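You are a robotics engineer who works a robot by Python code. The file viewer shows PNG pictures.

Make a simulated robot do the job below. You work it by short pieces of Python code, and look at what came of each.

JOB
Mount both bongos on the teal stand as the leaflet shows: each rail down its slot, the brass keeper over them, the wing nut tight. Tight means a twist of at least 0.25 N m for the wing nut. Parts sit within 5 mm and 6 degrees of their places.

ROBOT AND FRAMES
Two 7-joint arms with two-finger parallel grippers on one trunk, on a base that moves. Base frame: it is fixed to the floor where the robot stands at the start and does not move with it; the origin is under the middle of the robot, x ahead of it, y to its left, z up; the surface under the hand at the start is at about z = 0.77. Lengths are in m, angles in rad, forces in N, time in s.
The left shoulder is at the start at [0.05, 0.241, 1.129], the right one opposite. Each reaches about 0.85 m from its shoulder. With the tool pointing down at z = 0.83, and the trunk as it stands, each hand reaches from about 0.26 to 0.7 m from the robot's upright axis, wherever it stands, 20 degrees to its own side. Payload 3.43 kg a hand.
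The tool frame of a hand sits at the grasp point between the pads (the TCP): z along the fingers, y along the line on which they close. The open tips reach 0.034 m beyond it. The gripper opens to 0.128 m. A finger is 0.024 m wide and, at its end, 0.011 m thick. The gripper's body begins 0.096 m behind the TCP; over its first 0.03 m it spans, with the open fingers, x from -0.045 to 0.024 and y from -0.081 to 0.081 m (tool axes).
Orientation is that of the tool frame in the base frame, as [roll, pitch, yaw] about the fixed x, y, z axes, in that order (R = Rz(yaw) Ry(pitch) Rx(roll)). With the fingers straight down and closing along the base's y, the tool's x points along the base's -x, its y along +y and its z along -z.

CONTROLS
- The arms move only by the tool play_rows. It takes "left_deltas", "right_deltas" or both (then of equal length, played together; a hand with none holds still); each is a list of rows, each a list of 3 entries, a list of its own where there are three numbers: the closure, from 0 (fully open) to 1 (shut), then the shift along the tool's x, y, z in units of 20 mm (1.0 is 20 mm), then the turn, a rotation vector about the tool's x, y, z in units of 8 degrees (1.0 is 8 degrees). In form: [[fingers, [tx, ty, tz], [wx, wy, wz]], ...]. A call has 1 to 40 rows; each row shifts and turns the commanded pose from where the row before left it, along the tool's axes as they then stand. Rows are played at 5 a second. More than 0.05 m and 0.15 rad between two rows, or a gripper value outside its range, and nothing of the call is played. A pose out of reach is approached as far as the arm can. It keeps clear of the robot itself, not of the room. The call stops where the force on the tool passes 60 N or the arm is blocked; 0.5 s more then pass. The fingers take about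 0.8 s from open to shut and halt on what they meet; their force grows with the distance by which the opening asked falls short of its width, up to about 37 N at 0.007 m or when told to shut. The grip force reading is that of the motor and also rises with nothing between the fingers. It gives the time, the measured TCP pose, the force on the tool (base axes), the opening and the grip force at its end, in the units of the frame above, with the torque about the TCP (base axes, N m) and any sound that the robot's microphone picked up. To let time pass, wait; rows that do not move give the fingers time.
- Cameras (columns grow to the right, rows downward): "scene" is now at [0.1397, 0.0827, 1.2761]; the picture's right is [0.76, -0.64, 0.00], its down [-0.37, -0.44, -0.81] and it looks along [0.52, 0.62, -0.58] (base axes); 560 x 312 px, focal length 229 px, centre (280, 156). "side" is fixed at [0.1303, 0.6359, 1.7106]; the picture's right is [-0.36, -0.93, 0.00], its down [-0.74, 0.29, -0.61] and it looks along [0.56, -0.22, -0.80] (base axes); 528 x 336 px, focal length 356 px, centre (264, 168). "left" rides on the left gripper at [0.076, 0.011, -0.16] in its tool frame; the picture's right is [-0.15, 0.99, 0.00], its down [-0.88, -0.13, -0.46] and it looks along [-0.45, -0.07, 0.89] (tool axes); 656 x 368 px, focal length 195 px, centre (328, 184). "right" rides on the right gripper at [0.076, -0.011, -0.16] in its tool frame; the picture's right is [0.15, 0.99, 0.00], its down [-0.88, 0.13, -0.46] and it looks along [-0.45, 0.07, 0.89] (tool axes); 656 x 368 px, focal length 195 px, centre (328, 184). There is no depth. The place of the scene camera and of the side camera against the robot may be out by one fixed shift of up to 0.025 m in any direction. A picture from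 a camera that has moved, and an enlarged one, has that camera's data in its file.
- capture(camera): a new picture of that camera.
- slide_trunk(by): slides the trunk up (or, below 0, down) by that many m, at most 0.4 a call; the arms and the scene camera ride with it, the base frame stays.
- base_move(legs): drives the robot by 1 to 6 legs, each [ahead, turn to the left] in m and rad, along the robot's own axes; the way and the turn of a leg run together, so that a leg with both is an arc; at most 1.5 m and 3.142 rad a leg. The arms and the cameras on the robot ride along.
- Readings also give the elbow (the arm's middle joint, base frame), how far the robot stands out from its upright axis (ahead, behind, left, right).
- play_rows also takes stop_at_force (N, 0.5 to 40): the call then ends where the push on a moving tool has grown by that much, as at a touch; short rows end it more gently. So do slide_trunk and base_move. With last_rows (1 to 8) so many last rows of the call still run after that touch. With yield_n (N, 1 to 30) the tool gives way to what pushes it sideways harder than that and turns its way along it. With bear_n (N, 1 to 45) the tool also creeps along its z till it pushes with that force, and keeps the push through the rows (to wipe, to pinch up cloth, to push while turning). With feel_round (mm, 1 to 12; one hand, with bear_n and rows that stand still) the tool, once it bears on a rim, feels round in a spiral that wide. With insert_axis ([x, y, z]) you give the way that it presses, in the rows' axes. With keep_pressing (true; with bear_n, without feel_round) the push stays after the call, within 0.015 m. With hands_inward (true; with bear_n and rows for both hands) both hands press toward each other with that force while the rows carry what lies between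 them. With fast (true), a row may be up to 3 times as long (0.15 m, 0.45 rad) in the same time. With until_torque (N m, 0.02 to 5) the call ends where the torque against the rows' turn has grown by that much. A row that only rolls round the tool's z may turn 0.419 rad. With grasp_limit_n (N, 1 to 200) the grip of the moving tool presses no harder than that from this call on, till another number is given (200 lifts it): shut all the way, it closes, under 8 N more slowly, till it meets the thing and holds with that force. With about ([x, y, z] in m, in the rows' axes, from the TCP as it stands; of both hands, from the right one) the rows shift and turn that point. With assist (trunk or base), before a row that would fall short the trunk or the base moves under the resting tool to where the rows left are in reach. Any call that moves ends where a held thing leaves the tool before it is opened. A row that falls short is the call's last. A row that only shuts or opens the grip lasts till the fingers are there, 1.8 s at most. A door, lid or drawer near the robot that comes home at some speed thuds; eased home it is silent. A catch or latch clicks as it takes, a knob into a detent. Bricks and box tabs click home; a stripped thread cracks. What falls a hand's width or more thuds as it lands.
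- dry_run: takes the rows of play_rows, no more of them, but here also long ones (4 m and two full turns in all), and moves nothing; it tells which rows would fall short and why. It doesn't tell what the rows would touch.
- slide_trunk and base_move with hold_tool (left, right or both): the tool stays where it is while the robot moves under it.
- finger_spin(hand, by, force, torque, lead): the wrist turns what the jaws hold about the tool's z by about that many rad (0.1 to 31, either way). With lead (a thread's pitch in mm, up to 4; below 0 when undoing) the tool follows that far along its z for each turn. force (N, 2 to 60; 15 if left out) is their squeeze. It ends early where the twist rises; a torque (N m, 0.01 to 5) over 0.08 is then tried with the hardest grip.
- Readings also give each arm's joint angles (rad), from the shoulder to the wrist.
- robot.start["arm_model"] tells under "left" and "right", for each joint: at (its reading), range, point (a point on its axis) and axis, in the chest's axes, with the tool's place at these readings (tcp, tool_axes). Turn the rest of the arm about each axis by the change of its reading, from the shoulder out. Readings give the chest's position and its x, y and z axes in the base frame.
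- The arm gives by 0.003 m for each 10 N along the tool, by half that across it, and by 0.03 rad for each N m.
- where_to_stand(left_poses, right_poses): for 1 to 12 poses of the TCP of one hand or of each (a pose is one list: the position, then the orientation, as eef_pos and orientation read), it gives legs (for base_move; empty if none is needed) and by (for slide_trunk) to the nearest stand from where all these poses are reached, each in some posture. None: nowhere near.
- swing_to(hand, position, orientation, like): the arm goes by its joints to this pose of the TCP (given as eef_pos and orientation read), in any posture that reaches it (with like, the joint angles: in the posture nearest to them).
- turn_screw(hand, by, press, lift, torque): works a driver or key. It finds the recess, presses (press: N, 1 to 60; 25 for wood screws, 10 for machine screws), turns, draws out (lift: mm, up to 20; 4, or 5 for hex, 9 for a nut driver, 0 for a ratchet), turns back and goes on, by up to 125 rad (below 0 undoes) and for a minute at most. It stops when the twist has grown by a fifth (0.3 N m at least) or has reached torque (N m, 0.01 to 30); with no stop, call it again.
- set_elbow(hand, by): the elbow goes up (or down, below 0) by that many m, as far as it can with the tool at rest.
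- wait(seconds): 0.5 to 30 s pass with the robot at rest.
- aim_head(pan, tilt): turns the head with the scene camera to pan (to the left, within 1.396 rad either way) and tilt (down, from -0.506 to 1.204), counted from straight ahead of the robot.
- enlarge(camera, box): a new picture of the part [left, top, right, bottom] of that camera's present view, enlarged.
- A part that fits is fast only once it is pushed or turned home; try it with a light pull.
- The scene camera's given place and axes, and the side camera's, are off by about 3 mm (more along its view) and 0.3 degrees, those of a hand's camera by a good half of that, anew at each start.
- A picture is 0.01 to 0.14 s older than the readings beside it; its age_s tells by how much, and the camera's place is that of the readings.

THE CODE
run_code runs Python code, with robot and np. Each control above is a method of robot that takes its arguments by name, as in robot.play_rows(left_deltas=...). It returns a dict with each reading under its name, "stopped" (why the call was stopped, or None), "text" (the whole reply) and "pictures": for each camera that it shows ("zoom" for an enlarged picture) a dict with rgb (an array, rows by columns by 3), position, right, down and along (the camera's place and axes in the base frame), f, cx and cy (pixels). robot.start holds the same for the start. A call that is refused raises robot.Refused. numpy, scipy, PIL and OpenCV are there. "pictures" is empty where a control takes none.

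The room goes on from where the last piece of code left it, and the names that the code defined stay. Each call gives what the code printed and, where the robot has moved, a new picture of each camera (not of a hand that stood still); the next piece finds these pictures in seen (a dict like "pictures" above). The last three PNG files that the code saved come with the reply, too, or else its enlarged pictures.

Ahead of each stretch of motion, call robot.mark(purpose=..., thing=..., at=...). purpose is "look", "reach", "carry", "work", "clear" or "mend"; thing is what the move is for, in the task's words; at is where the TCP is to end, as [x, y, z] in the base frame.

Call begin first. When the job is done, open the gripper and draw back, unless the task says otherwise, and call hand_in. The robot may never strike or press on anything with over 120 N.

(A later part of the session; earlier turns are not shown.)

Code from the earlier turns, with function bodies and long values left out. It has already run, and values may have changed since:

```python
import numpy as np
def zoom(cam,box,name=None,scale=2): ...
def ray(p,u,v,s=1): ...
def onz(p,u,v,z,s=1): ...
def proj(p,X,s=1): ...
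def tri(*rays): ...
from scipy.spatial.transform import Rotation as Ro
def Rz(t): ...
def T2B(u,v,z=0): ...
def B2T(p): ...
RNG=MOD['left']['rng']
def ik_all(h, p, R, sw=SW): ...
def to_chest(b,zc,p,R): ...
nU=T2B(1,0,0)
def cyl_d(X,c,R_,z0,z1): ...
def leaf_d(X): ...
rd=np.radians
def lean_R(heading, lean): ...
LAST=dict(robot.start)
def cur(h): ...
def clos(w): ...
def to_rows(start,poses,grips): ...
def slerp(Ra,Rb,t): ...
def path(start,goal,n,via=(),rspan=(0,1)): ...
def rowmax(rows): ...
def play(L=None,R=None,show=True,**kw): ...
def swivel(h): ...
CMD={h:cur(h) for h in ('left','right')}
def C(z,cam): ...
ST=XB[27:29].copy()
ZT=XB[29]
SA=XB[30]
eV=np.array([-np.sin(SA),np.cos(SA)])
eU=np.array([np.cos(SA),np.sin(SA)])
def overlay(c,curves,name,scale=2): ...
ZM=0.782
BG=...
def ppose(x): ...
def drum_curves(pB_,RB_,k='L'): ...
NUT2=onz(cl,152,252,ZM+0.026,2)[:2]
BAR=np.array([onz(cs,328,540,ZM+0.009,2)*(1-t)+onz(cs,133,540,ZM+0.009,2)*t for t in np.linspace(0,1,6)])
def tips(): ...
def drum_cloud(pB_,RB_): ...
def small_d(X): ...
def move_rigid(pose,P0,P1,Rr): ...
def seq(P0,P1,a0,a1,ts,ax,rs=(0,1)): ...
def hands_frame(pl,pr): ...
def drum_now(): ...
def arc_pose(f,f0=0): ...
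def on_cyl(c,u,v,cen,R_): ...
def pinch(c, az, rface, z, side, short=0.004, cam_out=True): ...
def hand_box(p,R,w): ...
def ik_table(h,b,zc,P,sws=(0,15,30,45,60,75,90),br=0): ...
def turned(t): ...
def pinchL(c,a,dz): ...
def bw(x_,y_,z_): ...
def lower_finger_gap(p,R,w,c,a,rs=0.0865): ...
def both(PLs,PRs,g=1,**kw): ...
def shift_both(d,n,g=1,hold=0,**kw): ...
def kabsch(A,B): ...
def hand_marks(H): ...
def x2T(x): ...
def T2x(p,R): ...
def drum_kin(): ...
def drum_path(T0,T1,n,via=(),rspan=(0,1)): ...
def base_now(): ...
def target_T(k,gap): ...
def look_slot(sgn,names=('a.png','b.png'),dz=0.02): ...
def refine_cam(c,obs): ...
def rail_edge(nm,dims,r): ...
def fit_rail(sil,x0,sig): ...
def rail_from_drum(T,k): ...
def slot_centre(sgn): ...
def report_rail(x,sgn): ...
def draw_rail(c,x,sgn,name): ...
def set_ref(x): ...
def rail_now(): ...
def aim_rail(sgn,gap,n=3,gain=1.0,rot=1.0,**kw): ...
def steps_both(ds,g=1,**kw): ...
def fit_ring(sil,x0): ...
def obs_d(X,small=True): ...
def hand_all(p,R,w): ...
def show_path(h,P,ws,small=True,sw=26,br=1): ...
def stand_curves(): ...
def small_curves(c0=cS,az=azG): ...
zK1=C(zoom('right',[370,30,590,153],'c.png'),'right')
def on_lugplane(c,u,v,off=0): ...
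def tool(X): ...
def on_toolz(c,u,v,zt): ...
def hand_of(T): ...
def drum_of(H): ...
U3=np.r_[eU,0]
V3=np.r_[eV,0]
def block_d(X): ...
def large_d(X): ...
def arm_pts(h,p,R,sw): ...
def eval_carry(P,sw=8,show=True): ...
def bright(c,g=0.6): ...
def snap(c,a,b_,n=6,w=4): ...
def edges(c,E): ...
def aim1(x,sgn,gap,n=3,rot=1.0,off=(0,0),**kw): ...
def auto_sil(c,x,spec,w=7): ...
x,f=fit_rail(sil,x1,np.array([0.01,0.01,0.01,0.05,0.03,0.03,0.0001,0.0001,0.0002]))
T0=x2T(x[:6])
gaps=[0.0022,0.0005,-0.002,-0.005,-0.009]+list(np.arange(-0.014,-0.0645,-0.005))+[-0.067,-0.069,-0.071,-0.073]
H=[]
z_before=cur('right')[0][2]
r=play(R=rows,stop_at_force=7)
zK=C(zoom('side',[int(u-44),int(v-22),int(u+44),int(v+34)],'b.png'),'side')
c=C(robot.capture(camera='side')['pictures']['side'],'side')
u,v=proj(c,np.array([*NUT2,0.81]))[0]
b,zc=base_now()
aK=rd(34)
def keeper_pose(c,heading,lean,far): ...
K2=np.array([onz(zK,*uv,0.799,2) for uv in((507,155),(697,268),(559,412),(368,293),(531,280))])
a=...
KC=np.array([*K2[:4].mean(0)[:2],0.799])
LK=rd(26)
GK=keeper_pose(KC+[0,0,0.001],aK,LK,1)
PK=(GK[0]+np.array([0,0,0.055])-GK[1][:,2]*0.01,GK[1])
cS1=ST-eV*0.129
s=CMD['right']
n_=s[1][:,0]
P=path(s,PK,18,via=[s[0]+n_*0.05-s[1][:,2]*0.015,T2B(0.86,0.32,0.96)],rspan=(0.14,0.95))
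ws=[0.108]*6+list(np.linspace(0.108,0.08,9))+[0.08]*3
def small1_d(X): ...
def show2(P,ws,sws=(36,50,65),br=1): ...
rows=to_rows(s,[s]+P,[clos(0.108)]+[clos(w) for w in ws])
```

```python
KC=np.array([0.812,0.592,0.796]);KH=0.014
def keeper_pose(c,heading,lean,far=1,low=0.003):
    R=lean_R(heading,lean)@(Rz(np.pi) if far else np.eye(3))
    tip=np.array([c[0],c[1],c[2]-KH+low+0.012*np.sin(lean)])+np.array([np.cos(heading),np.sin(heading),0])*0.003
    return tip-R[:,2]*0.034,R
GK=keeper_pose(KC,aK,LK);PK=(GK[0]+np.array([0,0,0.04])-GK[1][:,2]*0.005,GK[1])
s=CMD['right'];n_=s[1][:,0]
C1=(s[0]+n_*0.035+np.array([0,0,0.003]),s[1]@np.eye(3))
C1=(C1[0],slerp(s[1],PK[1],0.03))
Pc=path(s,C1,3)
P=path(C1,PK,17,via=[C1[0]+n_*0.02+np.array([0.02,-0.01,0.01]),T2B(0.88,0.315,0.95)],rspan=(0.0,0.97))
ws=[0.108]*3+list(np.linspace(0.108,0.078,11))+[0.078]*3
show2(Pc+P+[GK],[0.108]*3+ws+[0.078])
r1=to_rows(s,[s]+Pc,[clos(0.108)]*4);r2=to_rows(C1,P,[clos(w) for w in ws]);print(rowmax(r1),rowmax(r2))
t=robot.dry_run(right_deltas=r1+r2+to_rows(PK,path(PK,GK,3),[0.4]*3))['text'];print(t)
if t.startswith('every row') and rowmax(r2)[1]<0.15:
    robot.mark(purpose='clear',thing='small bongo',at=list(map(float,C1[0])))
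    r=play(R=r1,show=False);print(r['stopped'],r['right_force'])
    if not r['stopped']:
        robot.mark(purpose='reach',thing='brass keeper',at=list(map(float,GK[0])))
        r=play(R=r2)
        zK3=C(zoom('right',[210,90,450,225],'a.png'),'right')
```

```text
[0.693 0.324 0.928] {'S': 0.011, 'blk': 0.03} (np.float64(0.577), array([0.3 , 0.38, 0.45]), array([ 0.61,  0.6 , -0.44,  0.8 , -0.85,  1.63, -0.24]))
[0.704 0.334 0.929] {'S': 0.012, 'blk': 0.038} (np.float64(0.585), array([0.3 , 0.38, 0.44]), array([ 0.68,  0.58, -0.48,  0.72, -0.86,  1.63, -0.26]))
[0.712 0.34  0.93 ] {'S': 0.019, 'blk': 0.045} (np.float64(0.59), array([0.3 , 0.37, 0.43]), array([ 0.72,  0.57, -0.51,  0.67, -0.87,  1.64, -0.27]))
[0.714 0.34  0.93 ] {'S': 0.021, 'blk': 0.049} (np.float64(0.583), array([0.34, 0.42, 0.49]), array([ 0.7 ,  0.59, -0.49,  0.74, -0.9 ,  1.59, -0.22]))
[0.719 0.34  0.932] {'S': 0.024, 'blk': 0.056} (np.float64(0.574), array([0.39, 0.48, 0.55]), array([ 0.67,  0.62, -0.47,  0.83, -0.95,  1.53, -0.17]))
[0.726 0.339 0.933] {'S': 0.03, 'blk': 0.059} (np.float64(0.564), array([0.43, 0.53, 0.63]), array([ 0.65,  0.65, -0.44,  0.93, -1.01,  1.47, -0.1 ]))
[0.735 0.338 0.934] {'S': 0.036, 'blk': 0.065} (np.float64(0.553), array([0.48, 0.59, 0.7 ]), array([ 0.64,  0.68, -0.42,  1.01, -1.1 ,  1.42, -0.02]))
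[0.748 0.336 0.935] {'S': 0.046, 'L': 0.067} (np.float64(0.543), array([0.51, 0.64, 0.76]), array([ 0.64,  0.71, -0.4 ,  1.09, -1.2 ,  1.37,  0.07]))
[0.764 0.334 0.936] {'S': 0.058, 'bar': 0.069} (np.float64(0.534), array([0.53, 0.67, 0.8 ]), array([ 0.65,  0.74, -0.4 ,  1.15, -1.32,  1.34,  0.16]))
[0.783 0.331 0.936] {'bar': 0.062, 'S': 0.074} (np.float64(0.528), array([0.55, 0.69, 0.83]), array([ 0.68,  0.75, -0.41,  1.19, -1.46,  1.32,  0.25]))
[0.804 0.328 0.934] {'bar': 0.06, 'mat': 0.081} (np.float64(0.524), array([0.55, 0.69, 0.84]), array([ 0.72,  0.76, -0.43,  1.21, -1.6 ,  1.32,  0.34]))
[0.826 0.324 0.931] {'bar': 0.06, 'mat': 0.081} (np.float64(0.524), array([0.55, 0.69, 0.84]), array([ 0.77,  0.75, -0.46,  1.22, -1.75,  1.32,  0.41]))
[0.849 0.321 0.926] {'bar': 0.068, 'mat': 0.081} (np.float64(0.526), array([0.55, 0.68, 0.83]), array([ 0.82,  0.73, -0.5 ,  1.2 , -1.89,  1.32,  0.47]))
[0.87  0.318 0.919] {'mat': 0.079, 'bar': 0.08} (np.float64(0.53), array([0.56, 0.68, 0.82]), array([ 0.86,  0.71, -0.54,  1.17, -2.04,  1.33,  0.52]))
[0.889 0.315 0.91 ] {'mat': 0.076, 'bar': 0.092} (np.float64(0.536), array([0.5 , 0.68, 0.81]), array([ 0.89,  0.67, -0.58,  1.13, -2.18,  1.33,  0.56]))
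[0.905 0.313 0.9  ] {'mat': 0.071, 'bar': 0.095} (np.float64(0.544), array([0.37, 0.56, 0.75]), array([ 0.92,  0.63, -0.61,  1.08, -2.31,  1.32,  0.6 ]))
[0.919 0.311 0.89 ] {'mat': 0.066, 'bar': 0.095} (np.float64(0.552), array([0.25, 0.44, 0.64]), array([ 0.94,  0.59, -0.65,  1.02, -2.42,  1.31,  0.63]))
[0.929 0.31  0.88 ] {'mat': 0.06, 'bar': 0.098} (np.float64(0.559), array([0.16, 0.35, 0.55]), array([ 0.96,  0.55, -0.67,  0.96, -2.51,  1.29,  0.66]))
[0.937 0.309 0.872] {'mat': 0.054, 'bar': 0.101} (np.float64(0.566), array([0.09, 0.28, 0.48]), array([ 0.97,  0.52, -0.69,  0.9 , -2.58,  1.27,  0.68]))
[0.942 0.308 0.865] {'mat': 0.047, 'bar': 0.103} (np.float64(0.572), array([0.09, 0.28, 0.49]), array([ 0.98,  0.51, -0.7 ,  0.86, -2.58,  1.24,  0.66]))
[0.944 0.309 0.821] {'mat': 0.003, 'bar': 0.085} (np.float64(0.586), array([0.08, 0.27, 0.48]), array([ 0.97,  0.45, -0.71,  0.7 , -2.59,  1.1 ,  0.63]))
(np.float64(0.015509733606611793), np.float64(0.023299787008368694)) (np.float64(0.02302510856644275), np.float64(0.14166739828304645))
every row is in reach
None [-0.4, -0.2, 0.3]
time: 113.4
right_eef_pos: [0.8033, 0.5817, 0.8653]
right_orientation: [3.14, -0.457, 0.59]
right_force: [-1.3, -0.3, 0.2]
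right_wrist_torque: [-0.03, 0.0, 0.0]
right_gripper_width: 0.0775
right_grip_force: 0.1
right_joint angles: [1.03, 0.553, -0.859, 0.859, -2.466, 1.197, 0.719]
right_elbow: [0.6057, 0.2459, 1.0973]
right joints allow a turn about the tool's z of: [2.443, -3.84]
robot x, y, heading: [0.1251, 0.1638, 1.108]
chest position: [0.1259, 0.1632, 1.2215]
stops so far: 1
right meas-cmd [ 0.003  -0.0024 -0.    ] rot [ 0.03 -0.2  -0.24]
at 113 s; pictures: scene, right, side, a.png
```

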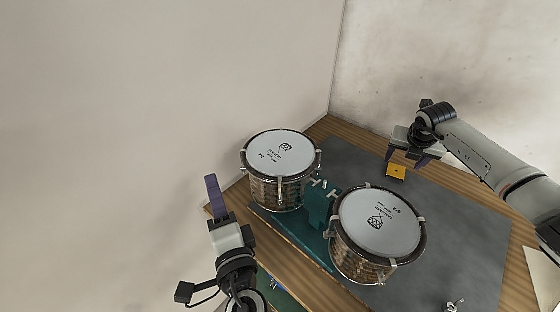

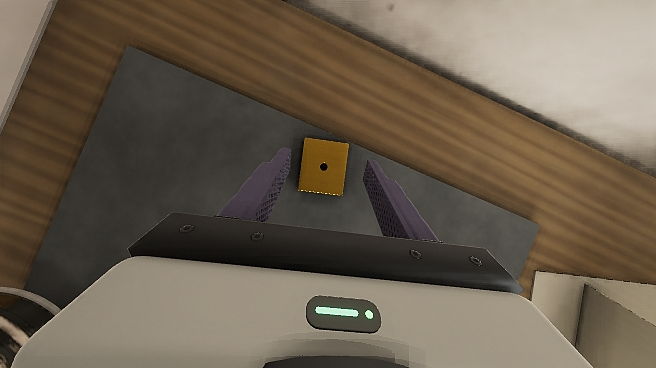

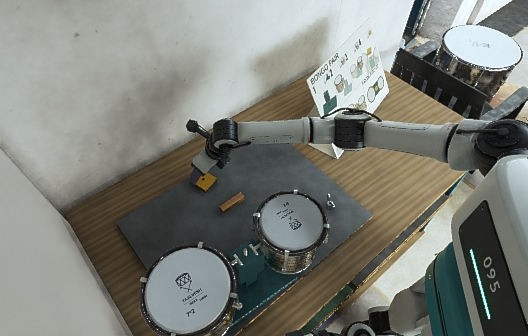

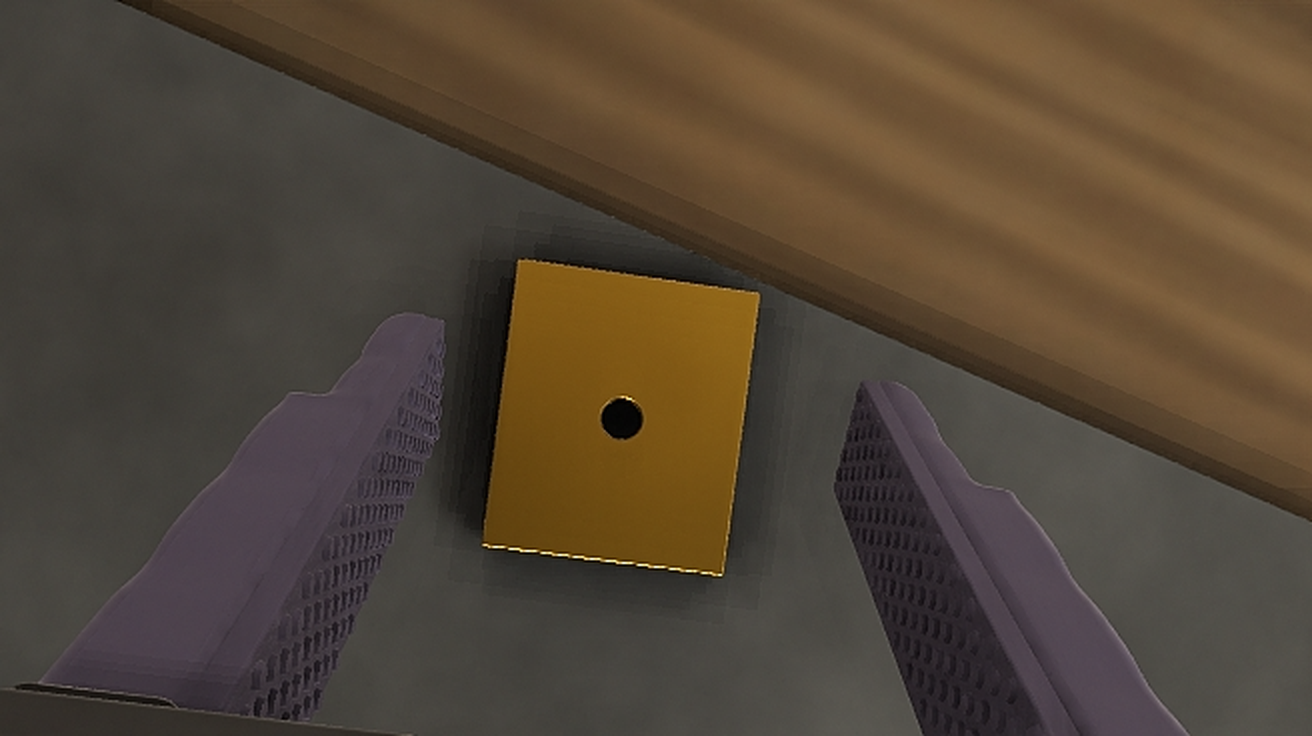

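```python
for z_ in (0.793,0.796,0.799):
    K3=np.array([onz(zK3,*uv,z_,2) for uv in((760,293),(723,577),(483,547),(519,259),(622,418))]);print(z_,K3[4],K3[:4].mean(0),[(np.linalg.norm(K3[(i+1)%4]-K3[i]).round(4),np.degrees(np.arctan2(*(K3[(i+1)%4]-K3[i])[1::-1])).round(1)) for i in range(4)])
print('hole',np.linalg.norm(onz(zK3,600,418,0.796,2)-onz(zK3,644,418,0.796,2)))
p,R=cur('right')
for nm,uv in dict(uo=(444,321),ui=(438,436),lo=(862,381),li=(835,485)).items(): print(nm,on_toolz(zK3,*uv,0.034))
cs,cd=look_slot(0,('a.png','b.png'),dz=0.0);overlay(cs,stand_curves(),'a.png');overlay(cd,stand_curves(),'b.png')
```

```text
0.793 [0.8143 0.5936 0.793 ] [0.8141 0.5934 0.793 ] [(np.float64(0.0677), np.float64(-146.1)), (np.float64(0.0568), np.float64(124.0)), (np.float64(0.0676), np.float64(34.1)), (np.float64(0.0571), np.float64(-55.9))]
0.796 [0.8141 0.5936 0.796 ] [0.8139 0.5934 0.796 ] [(np.float64(0.0669), np.float64(-146.1)), (np.float64(0.0562), np.float64(124.0)), (np.float64(0.0667), np.float64(34.1)), (np.float64(0.0564), np.float64(-55.9))]
0.799 [0.8138 0.5935 0.799 ] [0.8136 0.5933 0.799 ] [(np.float64(0.0661), np.float64(-146.1)), (np.float64(0.0555), np.float64(124.0)), (np.float64(0.0659), np.float64(34.1)), (np.float64(0.0557), np.float64(-55.9))]
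hole 0.010210833803837369
uo [ 0.0119 -0.0411  0.034 ]
ui [-0.0117 -0.0408  0.034 ]
lo [0.0118 0.0395 0.034 ]
li [-0.0107  0.0394  0.034 ]
at 113 s; pictures: a.png, b.png
```

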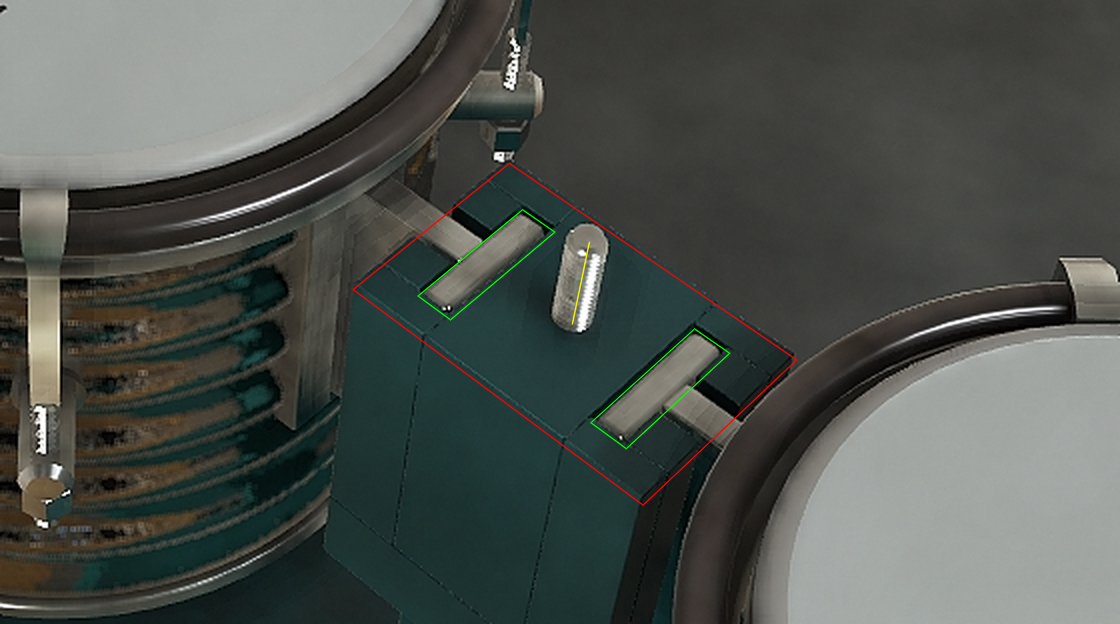

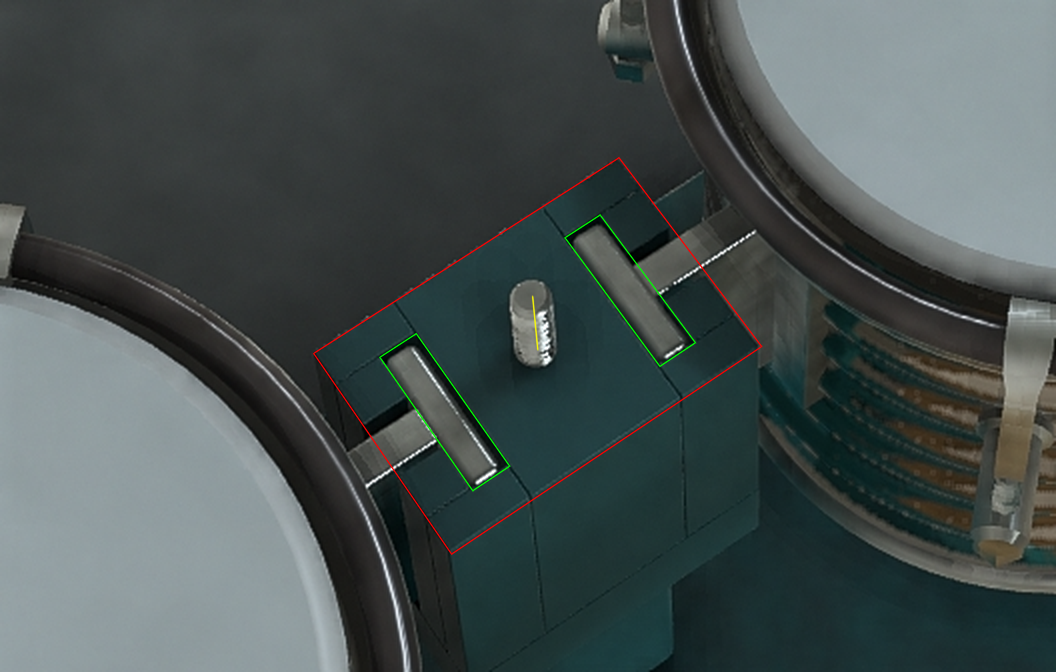

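```python
Gt=keeper_pose(np.array([0.814,0.5934,0.796]),aK,LK,low=0.0045);s=CMD['right']
GKc=(Gt[0]-(cur('right')[0]-s[0])*np.array([1,1,0]),s[1])
P=path(s,GKc,5,via=[s[0]+(GKc[0]-s[0])*np.array([1,1,0.4])])
rows=to_rows(s,P+[GKc],[clos(w) for w in (0.078,0.076,0.073,0.07,0.068)]+[1])
print(robot.dry_run(right_deltas=rows)['text'])
robot.mark(purpose='reach',thing='brass keeper',at=list(map(float,GKc[0])))
r=play(R=rows)
zK4=C(zoom('right',[210,90,450,225],'a.png'),'right')
c=C(robot.capture(camera='scene')['pictures']['scene'],'scene');u,v=proj(c,KC)[0]
zK5=C(zoom('scene',[int(u-47),int(v-30),int(u+47),int(v+22)],'b.png'),'scene')
```

```text
every row is in reach
time: 115.8
right_eef_pos: [0.8023, 0.586, 0.8221]
right_orientation: [3.139, -0.457, 0.59]
right_force: [0.5, -0.6, -0.1]
right_wrist_torque: [0.03, 0.03, 0.01]
right_gripper_width: 0.0557
right_grip_force: 36.4
right_joint angles: [1.018, 0.478, -0.878, 0.691, -2.477, 1.072, 0.688]
right_elbow: [0.5892, 0.2606, 1.0824]
right joints allow a turn about the tool's z of: [2.443, -3.84]
robot x, y, heading: [0.1251, 0.1638, 1.108]
chest position: [0.126, 0.1631, 1.2215]
stops so far: 1
right meas-cmd [ 0.0012 -0.0032 -0.0002] rot [-0.01 -0.23 -0.26]
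at 116 s; pictures: scene, right, side, a.png, b.png
```

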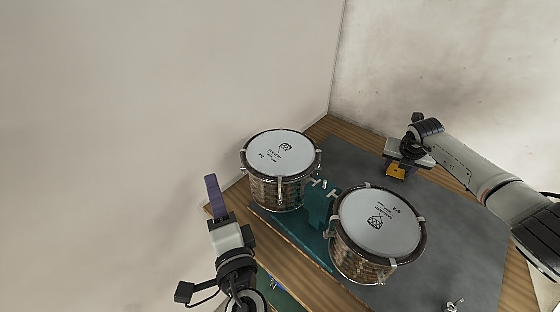

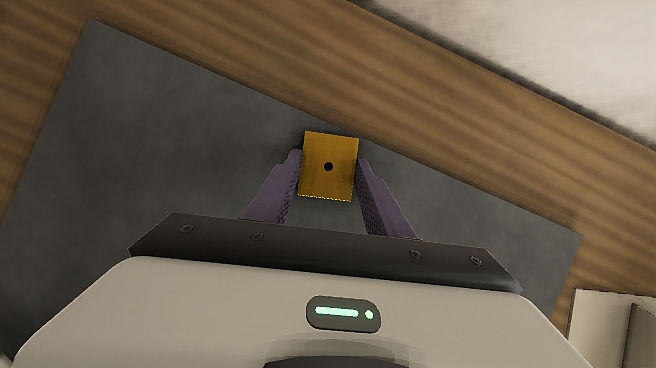

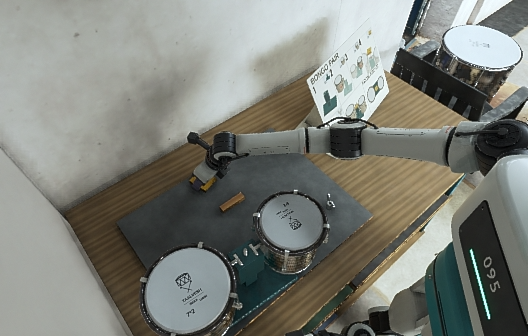

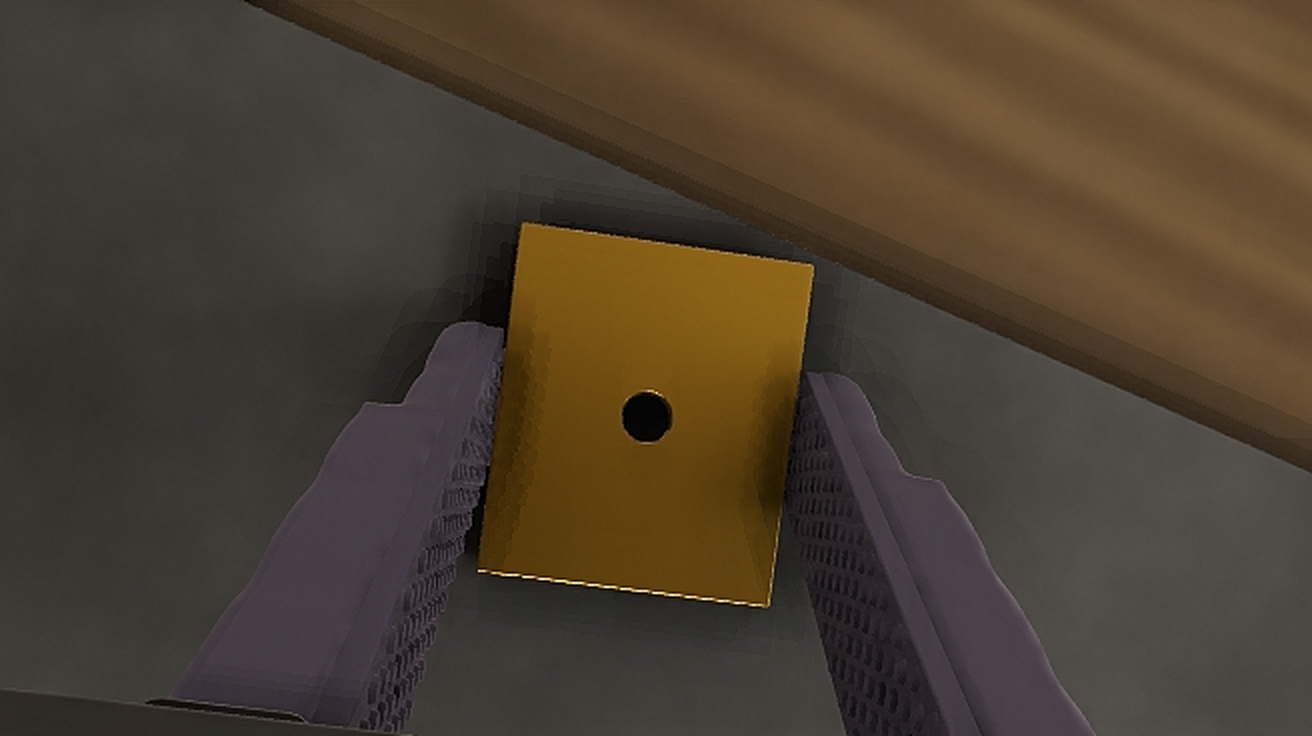

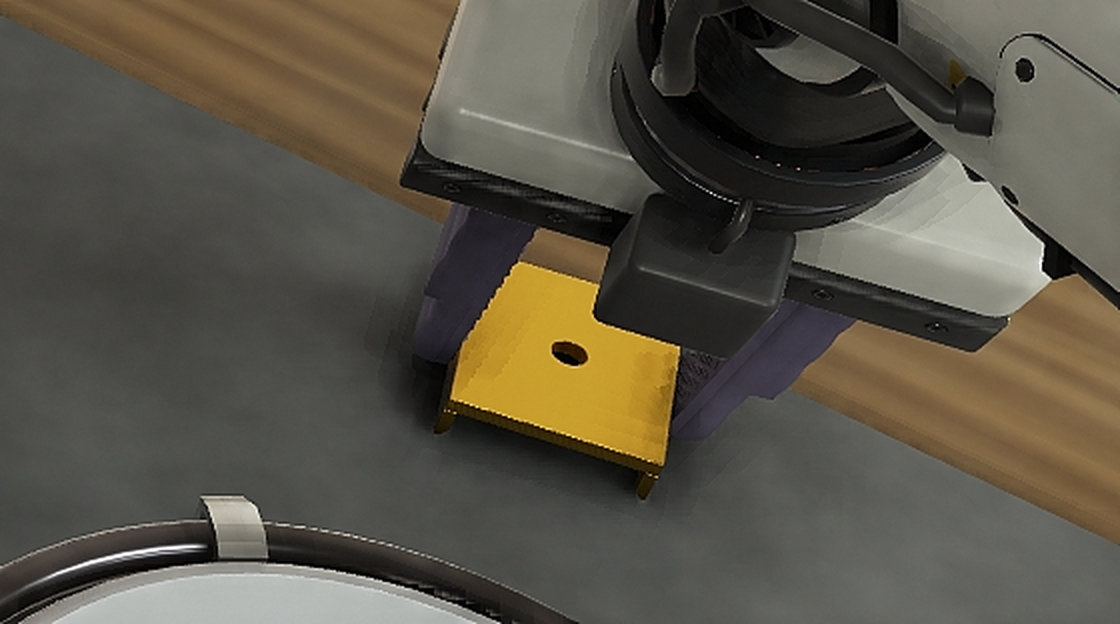

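```python
p,R=cur('right')
KQ=((814,265),(769,607),(478,572),(523,222))
for z_ in (0.794,0.796,0.798,0.80):
    K4=np.array([onz(zK4,*uv,z_,2) for uv in KQ+((647,416),)]);print(z_,K4[4],[(np.linalg.norm(K4[(i+1)%4]-K4[i]).round(4),np.degrees(np.arctan2(*(K4[(i+1)%4]-K4[i])[1::-1])).round(1)) for i in range(4)])
zk=0.798;K4=np.array([onz(zK4,*uv,zk,2) for uv in KQ+((647,416),)])
KT=(R.T@(K4[4]-p),R.T@Rz(rd(34.0)))   # keeper (top centre; x along its long side) in the tool frame
print(KT[0])
def hand_for_keeper(c,yaw): Rk=Rz(yaw);Rh=Rk@KT[1].T;return c-Rh@KT[0],Rh
s=CMD['right'];b,zc=base_now()
H1=hand_for_keeper(np.array([*ST,0.9714+0.004+0.012]),SA+np.pi/2)
H1=(H1[0],Rz(SA+np.pi/2-aK)@s[1])
P=path(s,H1,20,via=[s[0]+np.array([-0.005,0,0.14]),T2B(0.78,0.37,1.12),H1[0]+np.array([0,0,0.07])],rspan=(0.08,0.85))
KP=np.array([(x_,y_,z_) for x_ in(-0.033,0,0.033) for y_ in(-0.028,0.028) for z_ in(0,-0.014)])
for p_,R_ in P:
    X=p_+(KT[0]+KP@KT[1].T)@R_.T;print('keeper clear %.3f %.3f'%(min(small1_d(X).min(),large_d(X).min()),block_d(X).min()),end=' ');show2([(p_,R_)],[0.056],sws=(45,57,70))
rows=to_rows(s,P,[1]*len(P));print(rowmax(rows));t=robot.dry_run(right_deltas=rows)['text'];print(t,swivel('right'))
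```

```text
0.794 [0.8146 0.5943 0.794 ] [(np.float64(0.0672), np.float64(-146.0)), (np.float64(0.0568), np.float64(124.2)), (np.float64(0.0674), np.float64(34.0)), (np.float64(0.0568), np.float64(-56.0))]
0.796 [0.8144 0.5943 0.796 ] [(np.float64(0.0665), np.float64(-146.0)), (np.float64(0.0562), np.float64(124.2)), (np.float64(0.0668), np.float64(34.0)), (np.float64(0.0562), np.float64(-56.0))]
0.798 [0.8142 0.5943 0.798 ] [(np.float64(0.0659), np.float64(-146.0)), (np.float64(0.0557), np.float64(124.2)), (np.float64(0.0661), np.float64(34.0)), (np.float64(0.0557), np.float64(-56.0))]
0.8 [0.814  0.5943 0.8   ] [(np.float64(0.0652), np.float64(-146.0)), (np.float64(0.0551), np.float64(124.2)), (np.float64(0.0654), np.float64(34.0)), (np.float64(0.0551), np.float64(-56.0))]
[ 0.0024 -0.0003  0.028 ]
keeper clear 0.240 0.281 [0.943 0.313 0.834] {'mat': 0.017, 'bar': 0.092} (np.float64(0.583), array([0.21, 0.37, 0.55]), array([ 1.02,  0.49, -0.85,  0.74, -2.49,  1.12,  0.69]))
keeper clear 0.238 0.278 [0.941 0.314 0.851] {'mat': 0.033, 'bar': 0.097} (np.float64(0.577), array([0.21, 0.37, 0.55]), array([ 1.02,  0.51, -0.84,  0.8 , -2.49,  1.17,  0.7 ]))
keeper clear 0.229 0.273 [0.936 0.316 0.872] {'mat': 0.054, 'bar': 0.102} (np.float64(0.568), array([0.22, 0.38, 0.56]), array([ 1.03,  0.54, -0.84,  0.89, -2.48,  1.23,  0.72]))
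keeper clear 0.216 0.262 [0.927 0.318 0.896] {'mat': 0.078, 'bar': 0.104} (np.float64(0.555), array([0.25, 0.41, 0.58]), array([ 1.03,  0.58, -0.82,  0.99, -2.45,  1.29,  0.67]))
keeper clear 0.201 0.247 [0.913 0.322 0.923] {'mat': 0.106, 'bar': 0.113} (np.float64(0.54), array([0.29, 0.45, 0.62]), array([ 1.04,  0.62, -0.81,  1.11, -2.41,  1.35,  0.63]))
keeper clear 0.181 0.227 [0.895 0.328 0.952] {'S': 0.113, 'bar': 0.127} (np.float64(0.523), array([0.34, 0.5 , 0.66]), array([ 1.05,  0.66, -0.8 ,  1.22, -2.37,  1.42,  0.58]))
keeper clear 0.157 0.202 [0.871 0.334 0.98 ] {'S': 0.108, 'L': 0.137} (np.float64(0.505), array([0.39, 0.52, 0.64]), array([ 1.06,  0.69, -0.79,  1.33, -2.31,  1.48,  0.54]))
keeper clear 0.128 0.174 [0.843 0.341 1.006] {'S': 0.113, 'L': 0.137} (np.float64(0.486), array([0.36, 0.46, 0.59]), array([ 1.08,  0.71, -0.78,  1.43, -2.26,  1.54,  0.51]))
keeper clear 0.100 0.147 [0.812 0.349 1.028] {'L': 0.109, 'S': 0.11} (np.float64(0.467), array([0.3 , 0.41, 0.55]), array([ 1.1 ,  0.72, -0.78,  1.53, -2.2 ,  1.6 ,  0.48]))
keeper clear 0.077 0.123 [0.779 0.356 1.046] {'L': 0.088, 'S': 0.091} (np.float64(0.45), array([0.25, 0.37, 0.51]), array([ 1.12,  0.72, -0.78,  1.62, -2.14,  1.64,  0.46]))
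keeper clear 0.064 0.103 [0.745 0.363 1.057] {'L': 0.075, 'S': 0.08} (np.float64(0.434), array([0.21, 0.34, 0.49]), array([ 1.13,  0.71, -0.78,  1.7 , -2.09,  1.67,  0.44]))
keeper clear 0.059 0.087 [0.714 0.368 1.063] {'L': 0.076, 'S': 0.076} (np.float64(0.419), array([0.18, 0.32, 0.48]), array([ 1.13,  0.7 , -0.78,  1.76, -2.05,  1.69,  0.41]))
keeper clear 0.056 0.069 [0.686 0.373 1.064] {'blk': 0.061, 'L': 0.071} (np.float64(0.407), array([0.17, 0.32, 0.49]), array([ 1.12,  0.69, -0.78,  1.81, -2.02,  1.69,  0.38]))
keeper clear 0.050 0.053 [0.662 0.376 1.06 ] {'blk': 0.053, 'S': 0.065} (np.float64(0.398), array([0.17, 0.32, 0.5 ]), array([ 1.11,  0.68, -0.79,  1.85, -1.99,  1.68,  0.33]))
keeper clear 0.042 0.043 [0.644 0.379 1.053] {'blk': 0.046, 'S': 0.057} (np.float64(0.392), array([0.18, 0.34, 0.51]), array([ 1.09,  0.67, -0.79,  1.88, -1.97,  1.67,  0.28]))
keeper clear 0.034 0.035 [0.631 0.38  1.044] {'blk': 0.039, 'S': 0.05} (np.float64(0.387), array([0.2 , 0.35, 0.53]), array([ 1.06,  0.67, -0.8 ,  1.9 , -1.97,  1.66,  0.25]))
keeper clear 0.026 0.030 [0.622 0.381 1.034] {'blk': 0.033, 'S': 0.044} (np.float64(0.381), array([0.21, 0.36, 0.54]), array([ 1.04,  0.66, -0.81,  1.93, -1.99,  1.65,  0.27]))
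keeper clear 0.019 0.027 [0.618 0.381 1.025] {'blk': 0.029, 'S': 0.04} (np.float64(0.378), array([0.22, 0.37, 0.55]), array([ 1.02,  0.66, -0.81,  1.94, -2.01,  1.64,  0.28]))
keeper clear 0.014 0.025 [0.616 0.381 1.017] {'blk': 0.027, 'S': 0.037} (np.float64(0.377), array([0.23, 0.38, 0.56]), array([ 1.  ,  0.65, -0.82,  1.94, -2.03,  1.62,  0.28]))
keeper clear 0.012 0.024 [0.615 0.381 1.012] {'blk': 0.026, 'S': 0.034} (np.float64(0.376), array([0.24, 0.39, 0.57]), array([ 0.98,  0.66, -0.82,  1.95, -2.04,  1.61,  0.28]))
(np.float64(0.03922289296610316), np.float64(0.10882656692454581))
every row is in reach (np.float64(59.00000000000001), np.float64(0.5875154439435162))
at 116 s; pictures: scene, side
```

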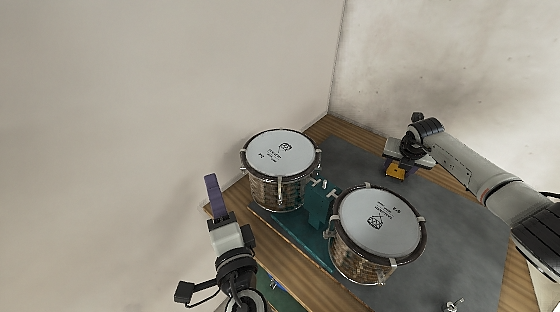

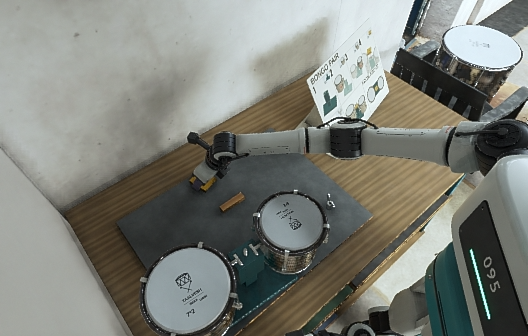

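```python
robot.mark(purpose='carry',thing='brass keeper',at=list(map(float,H1[0]-np.array([0,0,0.036]))))
r=play(R=rows)
zK6=C(zoom('right',[270,128,390,196],'c.png'),'right')
cs,cd=look_slot(0,('a.png','b.png'),dz=0.02)
```

```text
time: 120.3
right_eef_pos: [0.4683, 0.5532, 1.0105]
right_orientation: [3.134, -0.448, 1.82]
right_force: [0.2, 0.9, -1.1]
right_wrist_torque: [-0.05, -0.03, 0.0]
right_gripper_width: 0.0557
right_grip_force: 36.8
right_joint angles: [1.014, 0.675, -0.869, 1.946, -2.028, 1.587, 0.3]
right_elbow: [0.6258, 0.2118, 1.0992]
right joints allow a turn about the tool's z of: [2.967, -3.316]
robot x, y, heading: [0.1251, 0.1638, 1.108]
chest position: [0.1261, 0.1632, 1.221]
stops so far: 1
right meas-cmd [ 0.0011  0.0003 -0.001 ] rot [-0.22 -0.46 -0.16]
at 120 s; pictures: scene, right, side, c.png, a.png, b.png
```

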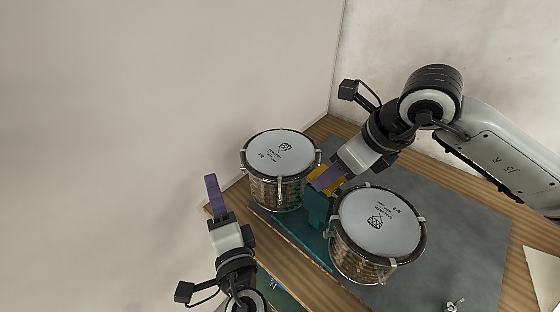

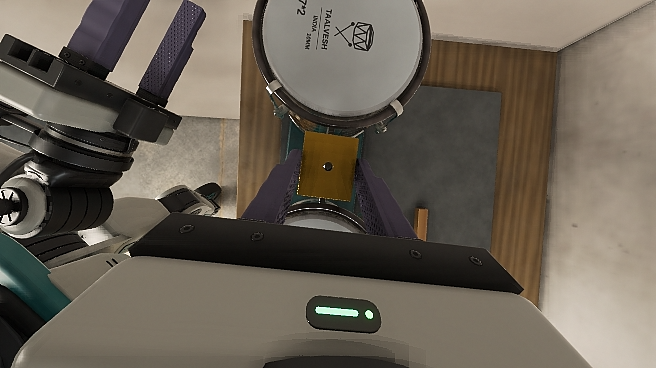

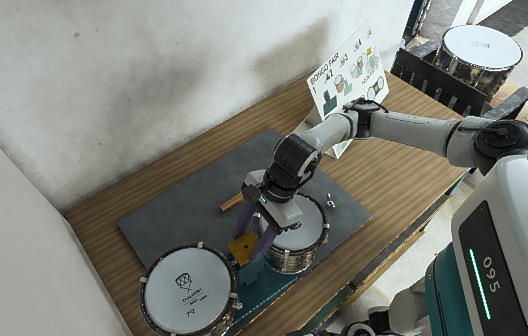

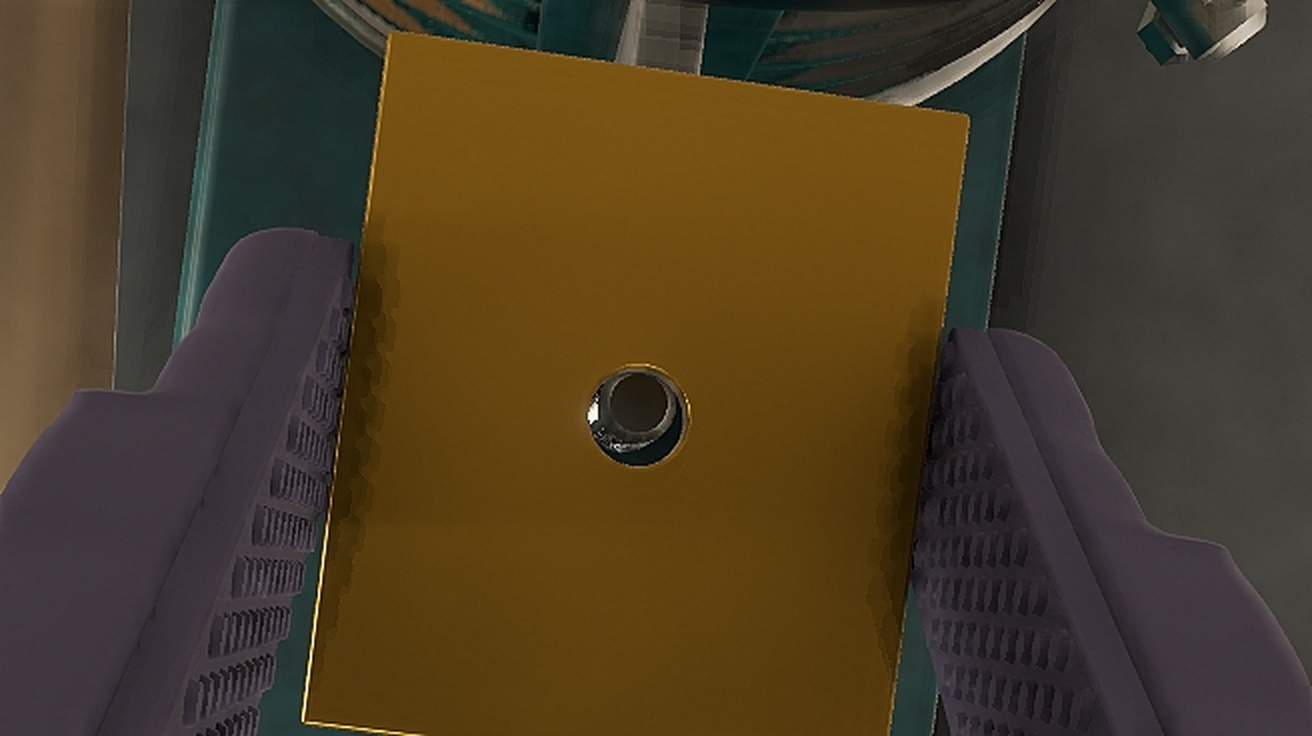

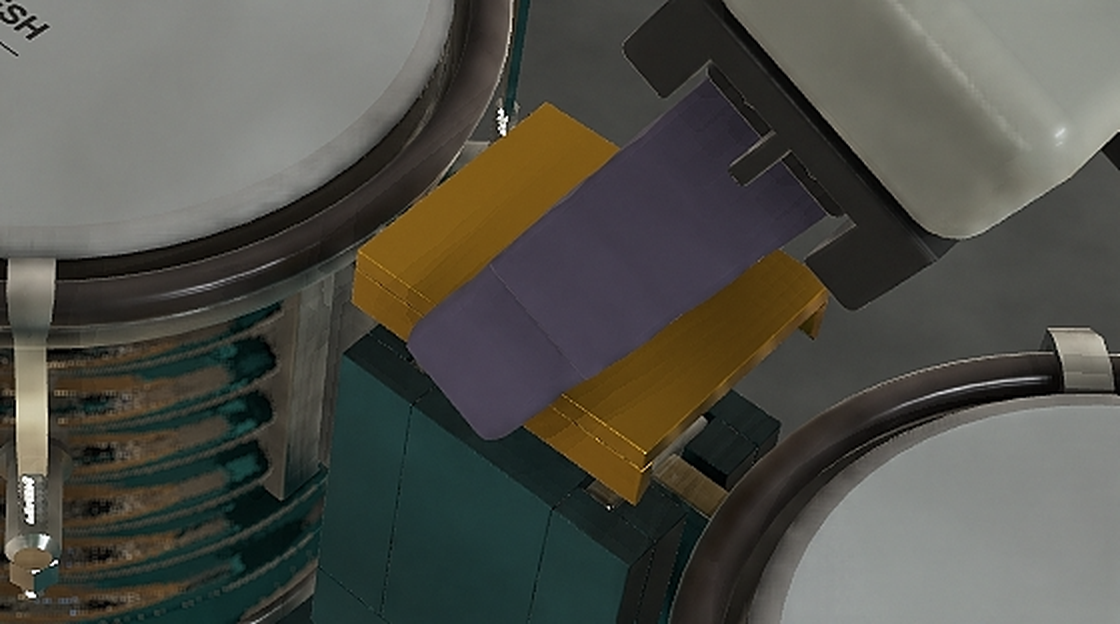

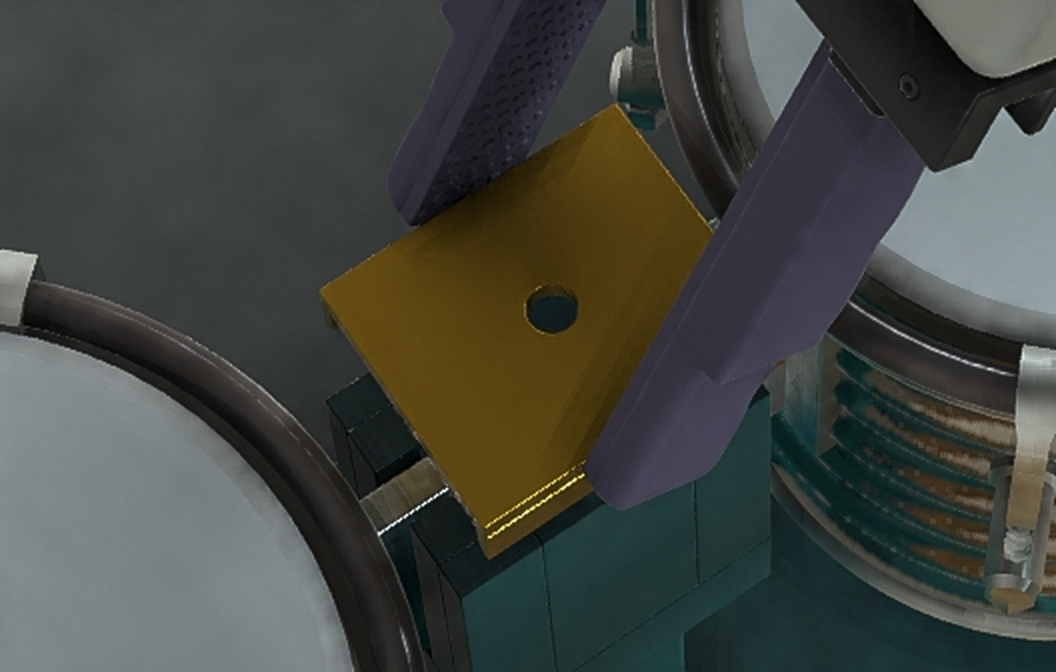

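```python
p,R=cur('right');zt=(p+R@KT[0])[2];print(zt)
hole=onz(zK6,639,415,zt,2);stud=onz(zK6,639.5,402,0.9714,2);d=stud-hole;print(hole,stud,'offset back,left mm',d[:2]@eU*1e3,d[:2]@eV*1e3)
a_,b_=onz(zK6,388,31,zt,2),onz(zK6,302,722,zt,2);print('keeper yaw',np.degrees(np.arctan2(*(a_-b_)[1::-1])))
a_,b_=onz(zK6,969,114,zt,2),onz(zK6,890,735,zt,2);print('keeper yaw',np.degrees(np.arctan2(*(a_-b_)[1::-1])))
a_,b_=onz(zK6,1026,35,0.795,2),onz(zK6,935,735,0.795,2);print('stand foot yaw',np.degrees(np.arctan2(*(a_-b_)[1::-1])))
a_,b_=onz(zK6,217,0,0.795,2),onz(zK6,175,340,0.795,2);print('stand foot yaw',np.degrees(np.arctan2(*(a_-b_)[1::-1])))
Kc=[tri(ray(cs,*a,2),ray(cd,*b_,2)) for a,b_ in (((548,102),(320,291)),((358,250),(485,528)),((828,295),(615,104)))]
for k in Kc: print(k, ((k[0][:2]-ST)@eU).round(4),((k[0][:2]-ST)@eV).round(4))
hs=onz(cd,551,309,np.mean([k[0][2] for k in Kc]),2);print('side: hole back,left',(hs[:2]-ST)@eU*1e3,(hs[:2]-ST)@eV*1e3)
```

```text
0.9862694915217226
[0.4642 0.5652 0.9863] [0.4645 0.5677 0.9714] offset back,left mm 0.8334054129845258 2.357655609223066
keeper yaw 104.43266889360349
keeper yaw 104.60759563148909
stand foot yaw 104.47423427211353
stand foot yaw 104.388618809584
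(array([0.4819, 0.6033, 0.9858]), [0.0003364539699056482, 0.00033645396990584993]) 0.0268 0.0307
(array([0.4282, 0.5898, 0.9856]), [0.00016490557639664585, 0.00016490557639664216]) -0.0285 0.0308
(array([0.4984, 0.54  , 0.9835]), [0.0005391822506024519, 0.0005391822506025223]) 0.0272 -0.0347
side: hole back,left -0.5385191029667024 -1.7995073363346794
at 120 s; pictures: none, as the robot has not moved
```

```python
s=CMD['right'];dl=U3*0.0007+V3*0.0021
dz=[0.002,0.005,0.008,0.011,0.014,0.018,0.022,0.026,0.029,0.032,0.034,0.036,0.038]
P=[(s[0]+dl*min(1,(i+1)/2)-np.array([0,0,z_]),s[1]) for i,z_ in enumerate(dz)]
z_before=cur('right')[0][2]
robot.mark(purpose='carry',thing='brass keeper',at=list(map(float,P[-3][0])))
r=play(R=to_rows(s,P,[1]*len(P)),stop_at_force=4)
print('down',z_before-cur('right')[0][2])
zK7=C(zoom('right',[270,128,390,196],'c.png'),'right')
cs,cd=look_slot(0,('a.png','b.png'),dz=0.01)
```

```text
time: 123.3
right_eef_pos: [0.4688, 0.5533, 0.9768]
right_orientation: [3.137, -0.452, 1.817]
right_force: [-0.6, 0.0, 0.0]
right_wrist_torque: [0.03, 0.1, -0.02]
right_gripper_width: 0.0557
right_grip_force: 36.8
right_joint angles: [0.953, 0.686, -0.899, 1.932, -2.082, 1.511, 0.279]
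right_elbow: [0.6254, 0.2033, 1.0872]
right joints allow a turn about the tool's z of: [3.142, -3.316]
robot x, y, heading: [0.1251, 0.1638, 1.108]
chest position: [0.1259, 0.163, 1.221]
stops so far: 1
stopped in row 13 (right hand): the force on the tool changed by as much as was asked; the commanded pose now lies on the row's line, as far along as the tool got
right meas-cmd [0. 0. 0.] rot [0. 0. 0.]
down 0.03369999999999995
at 123 s; pictures: scene, right, side, c.png, a.png, b.png
```

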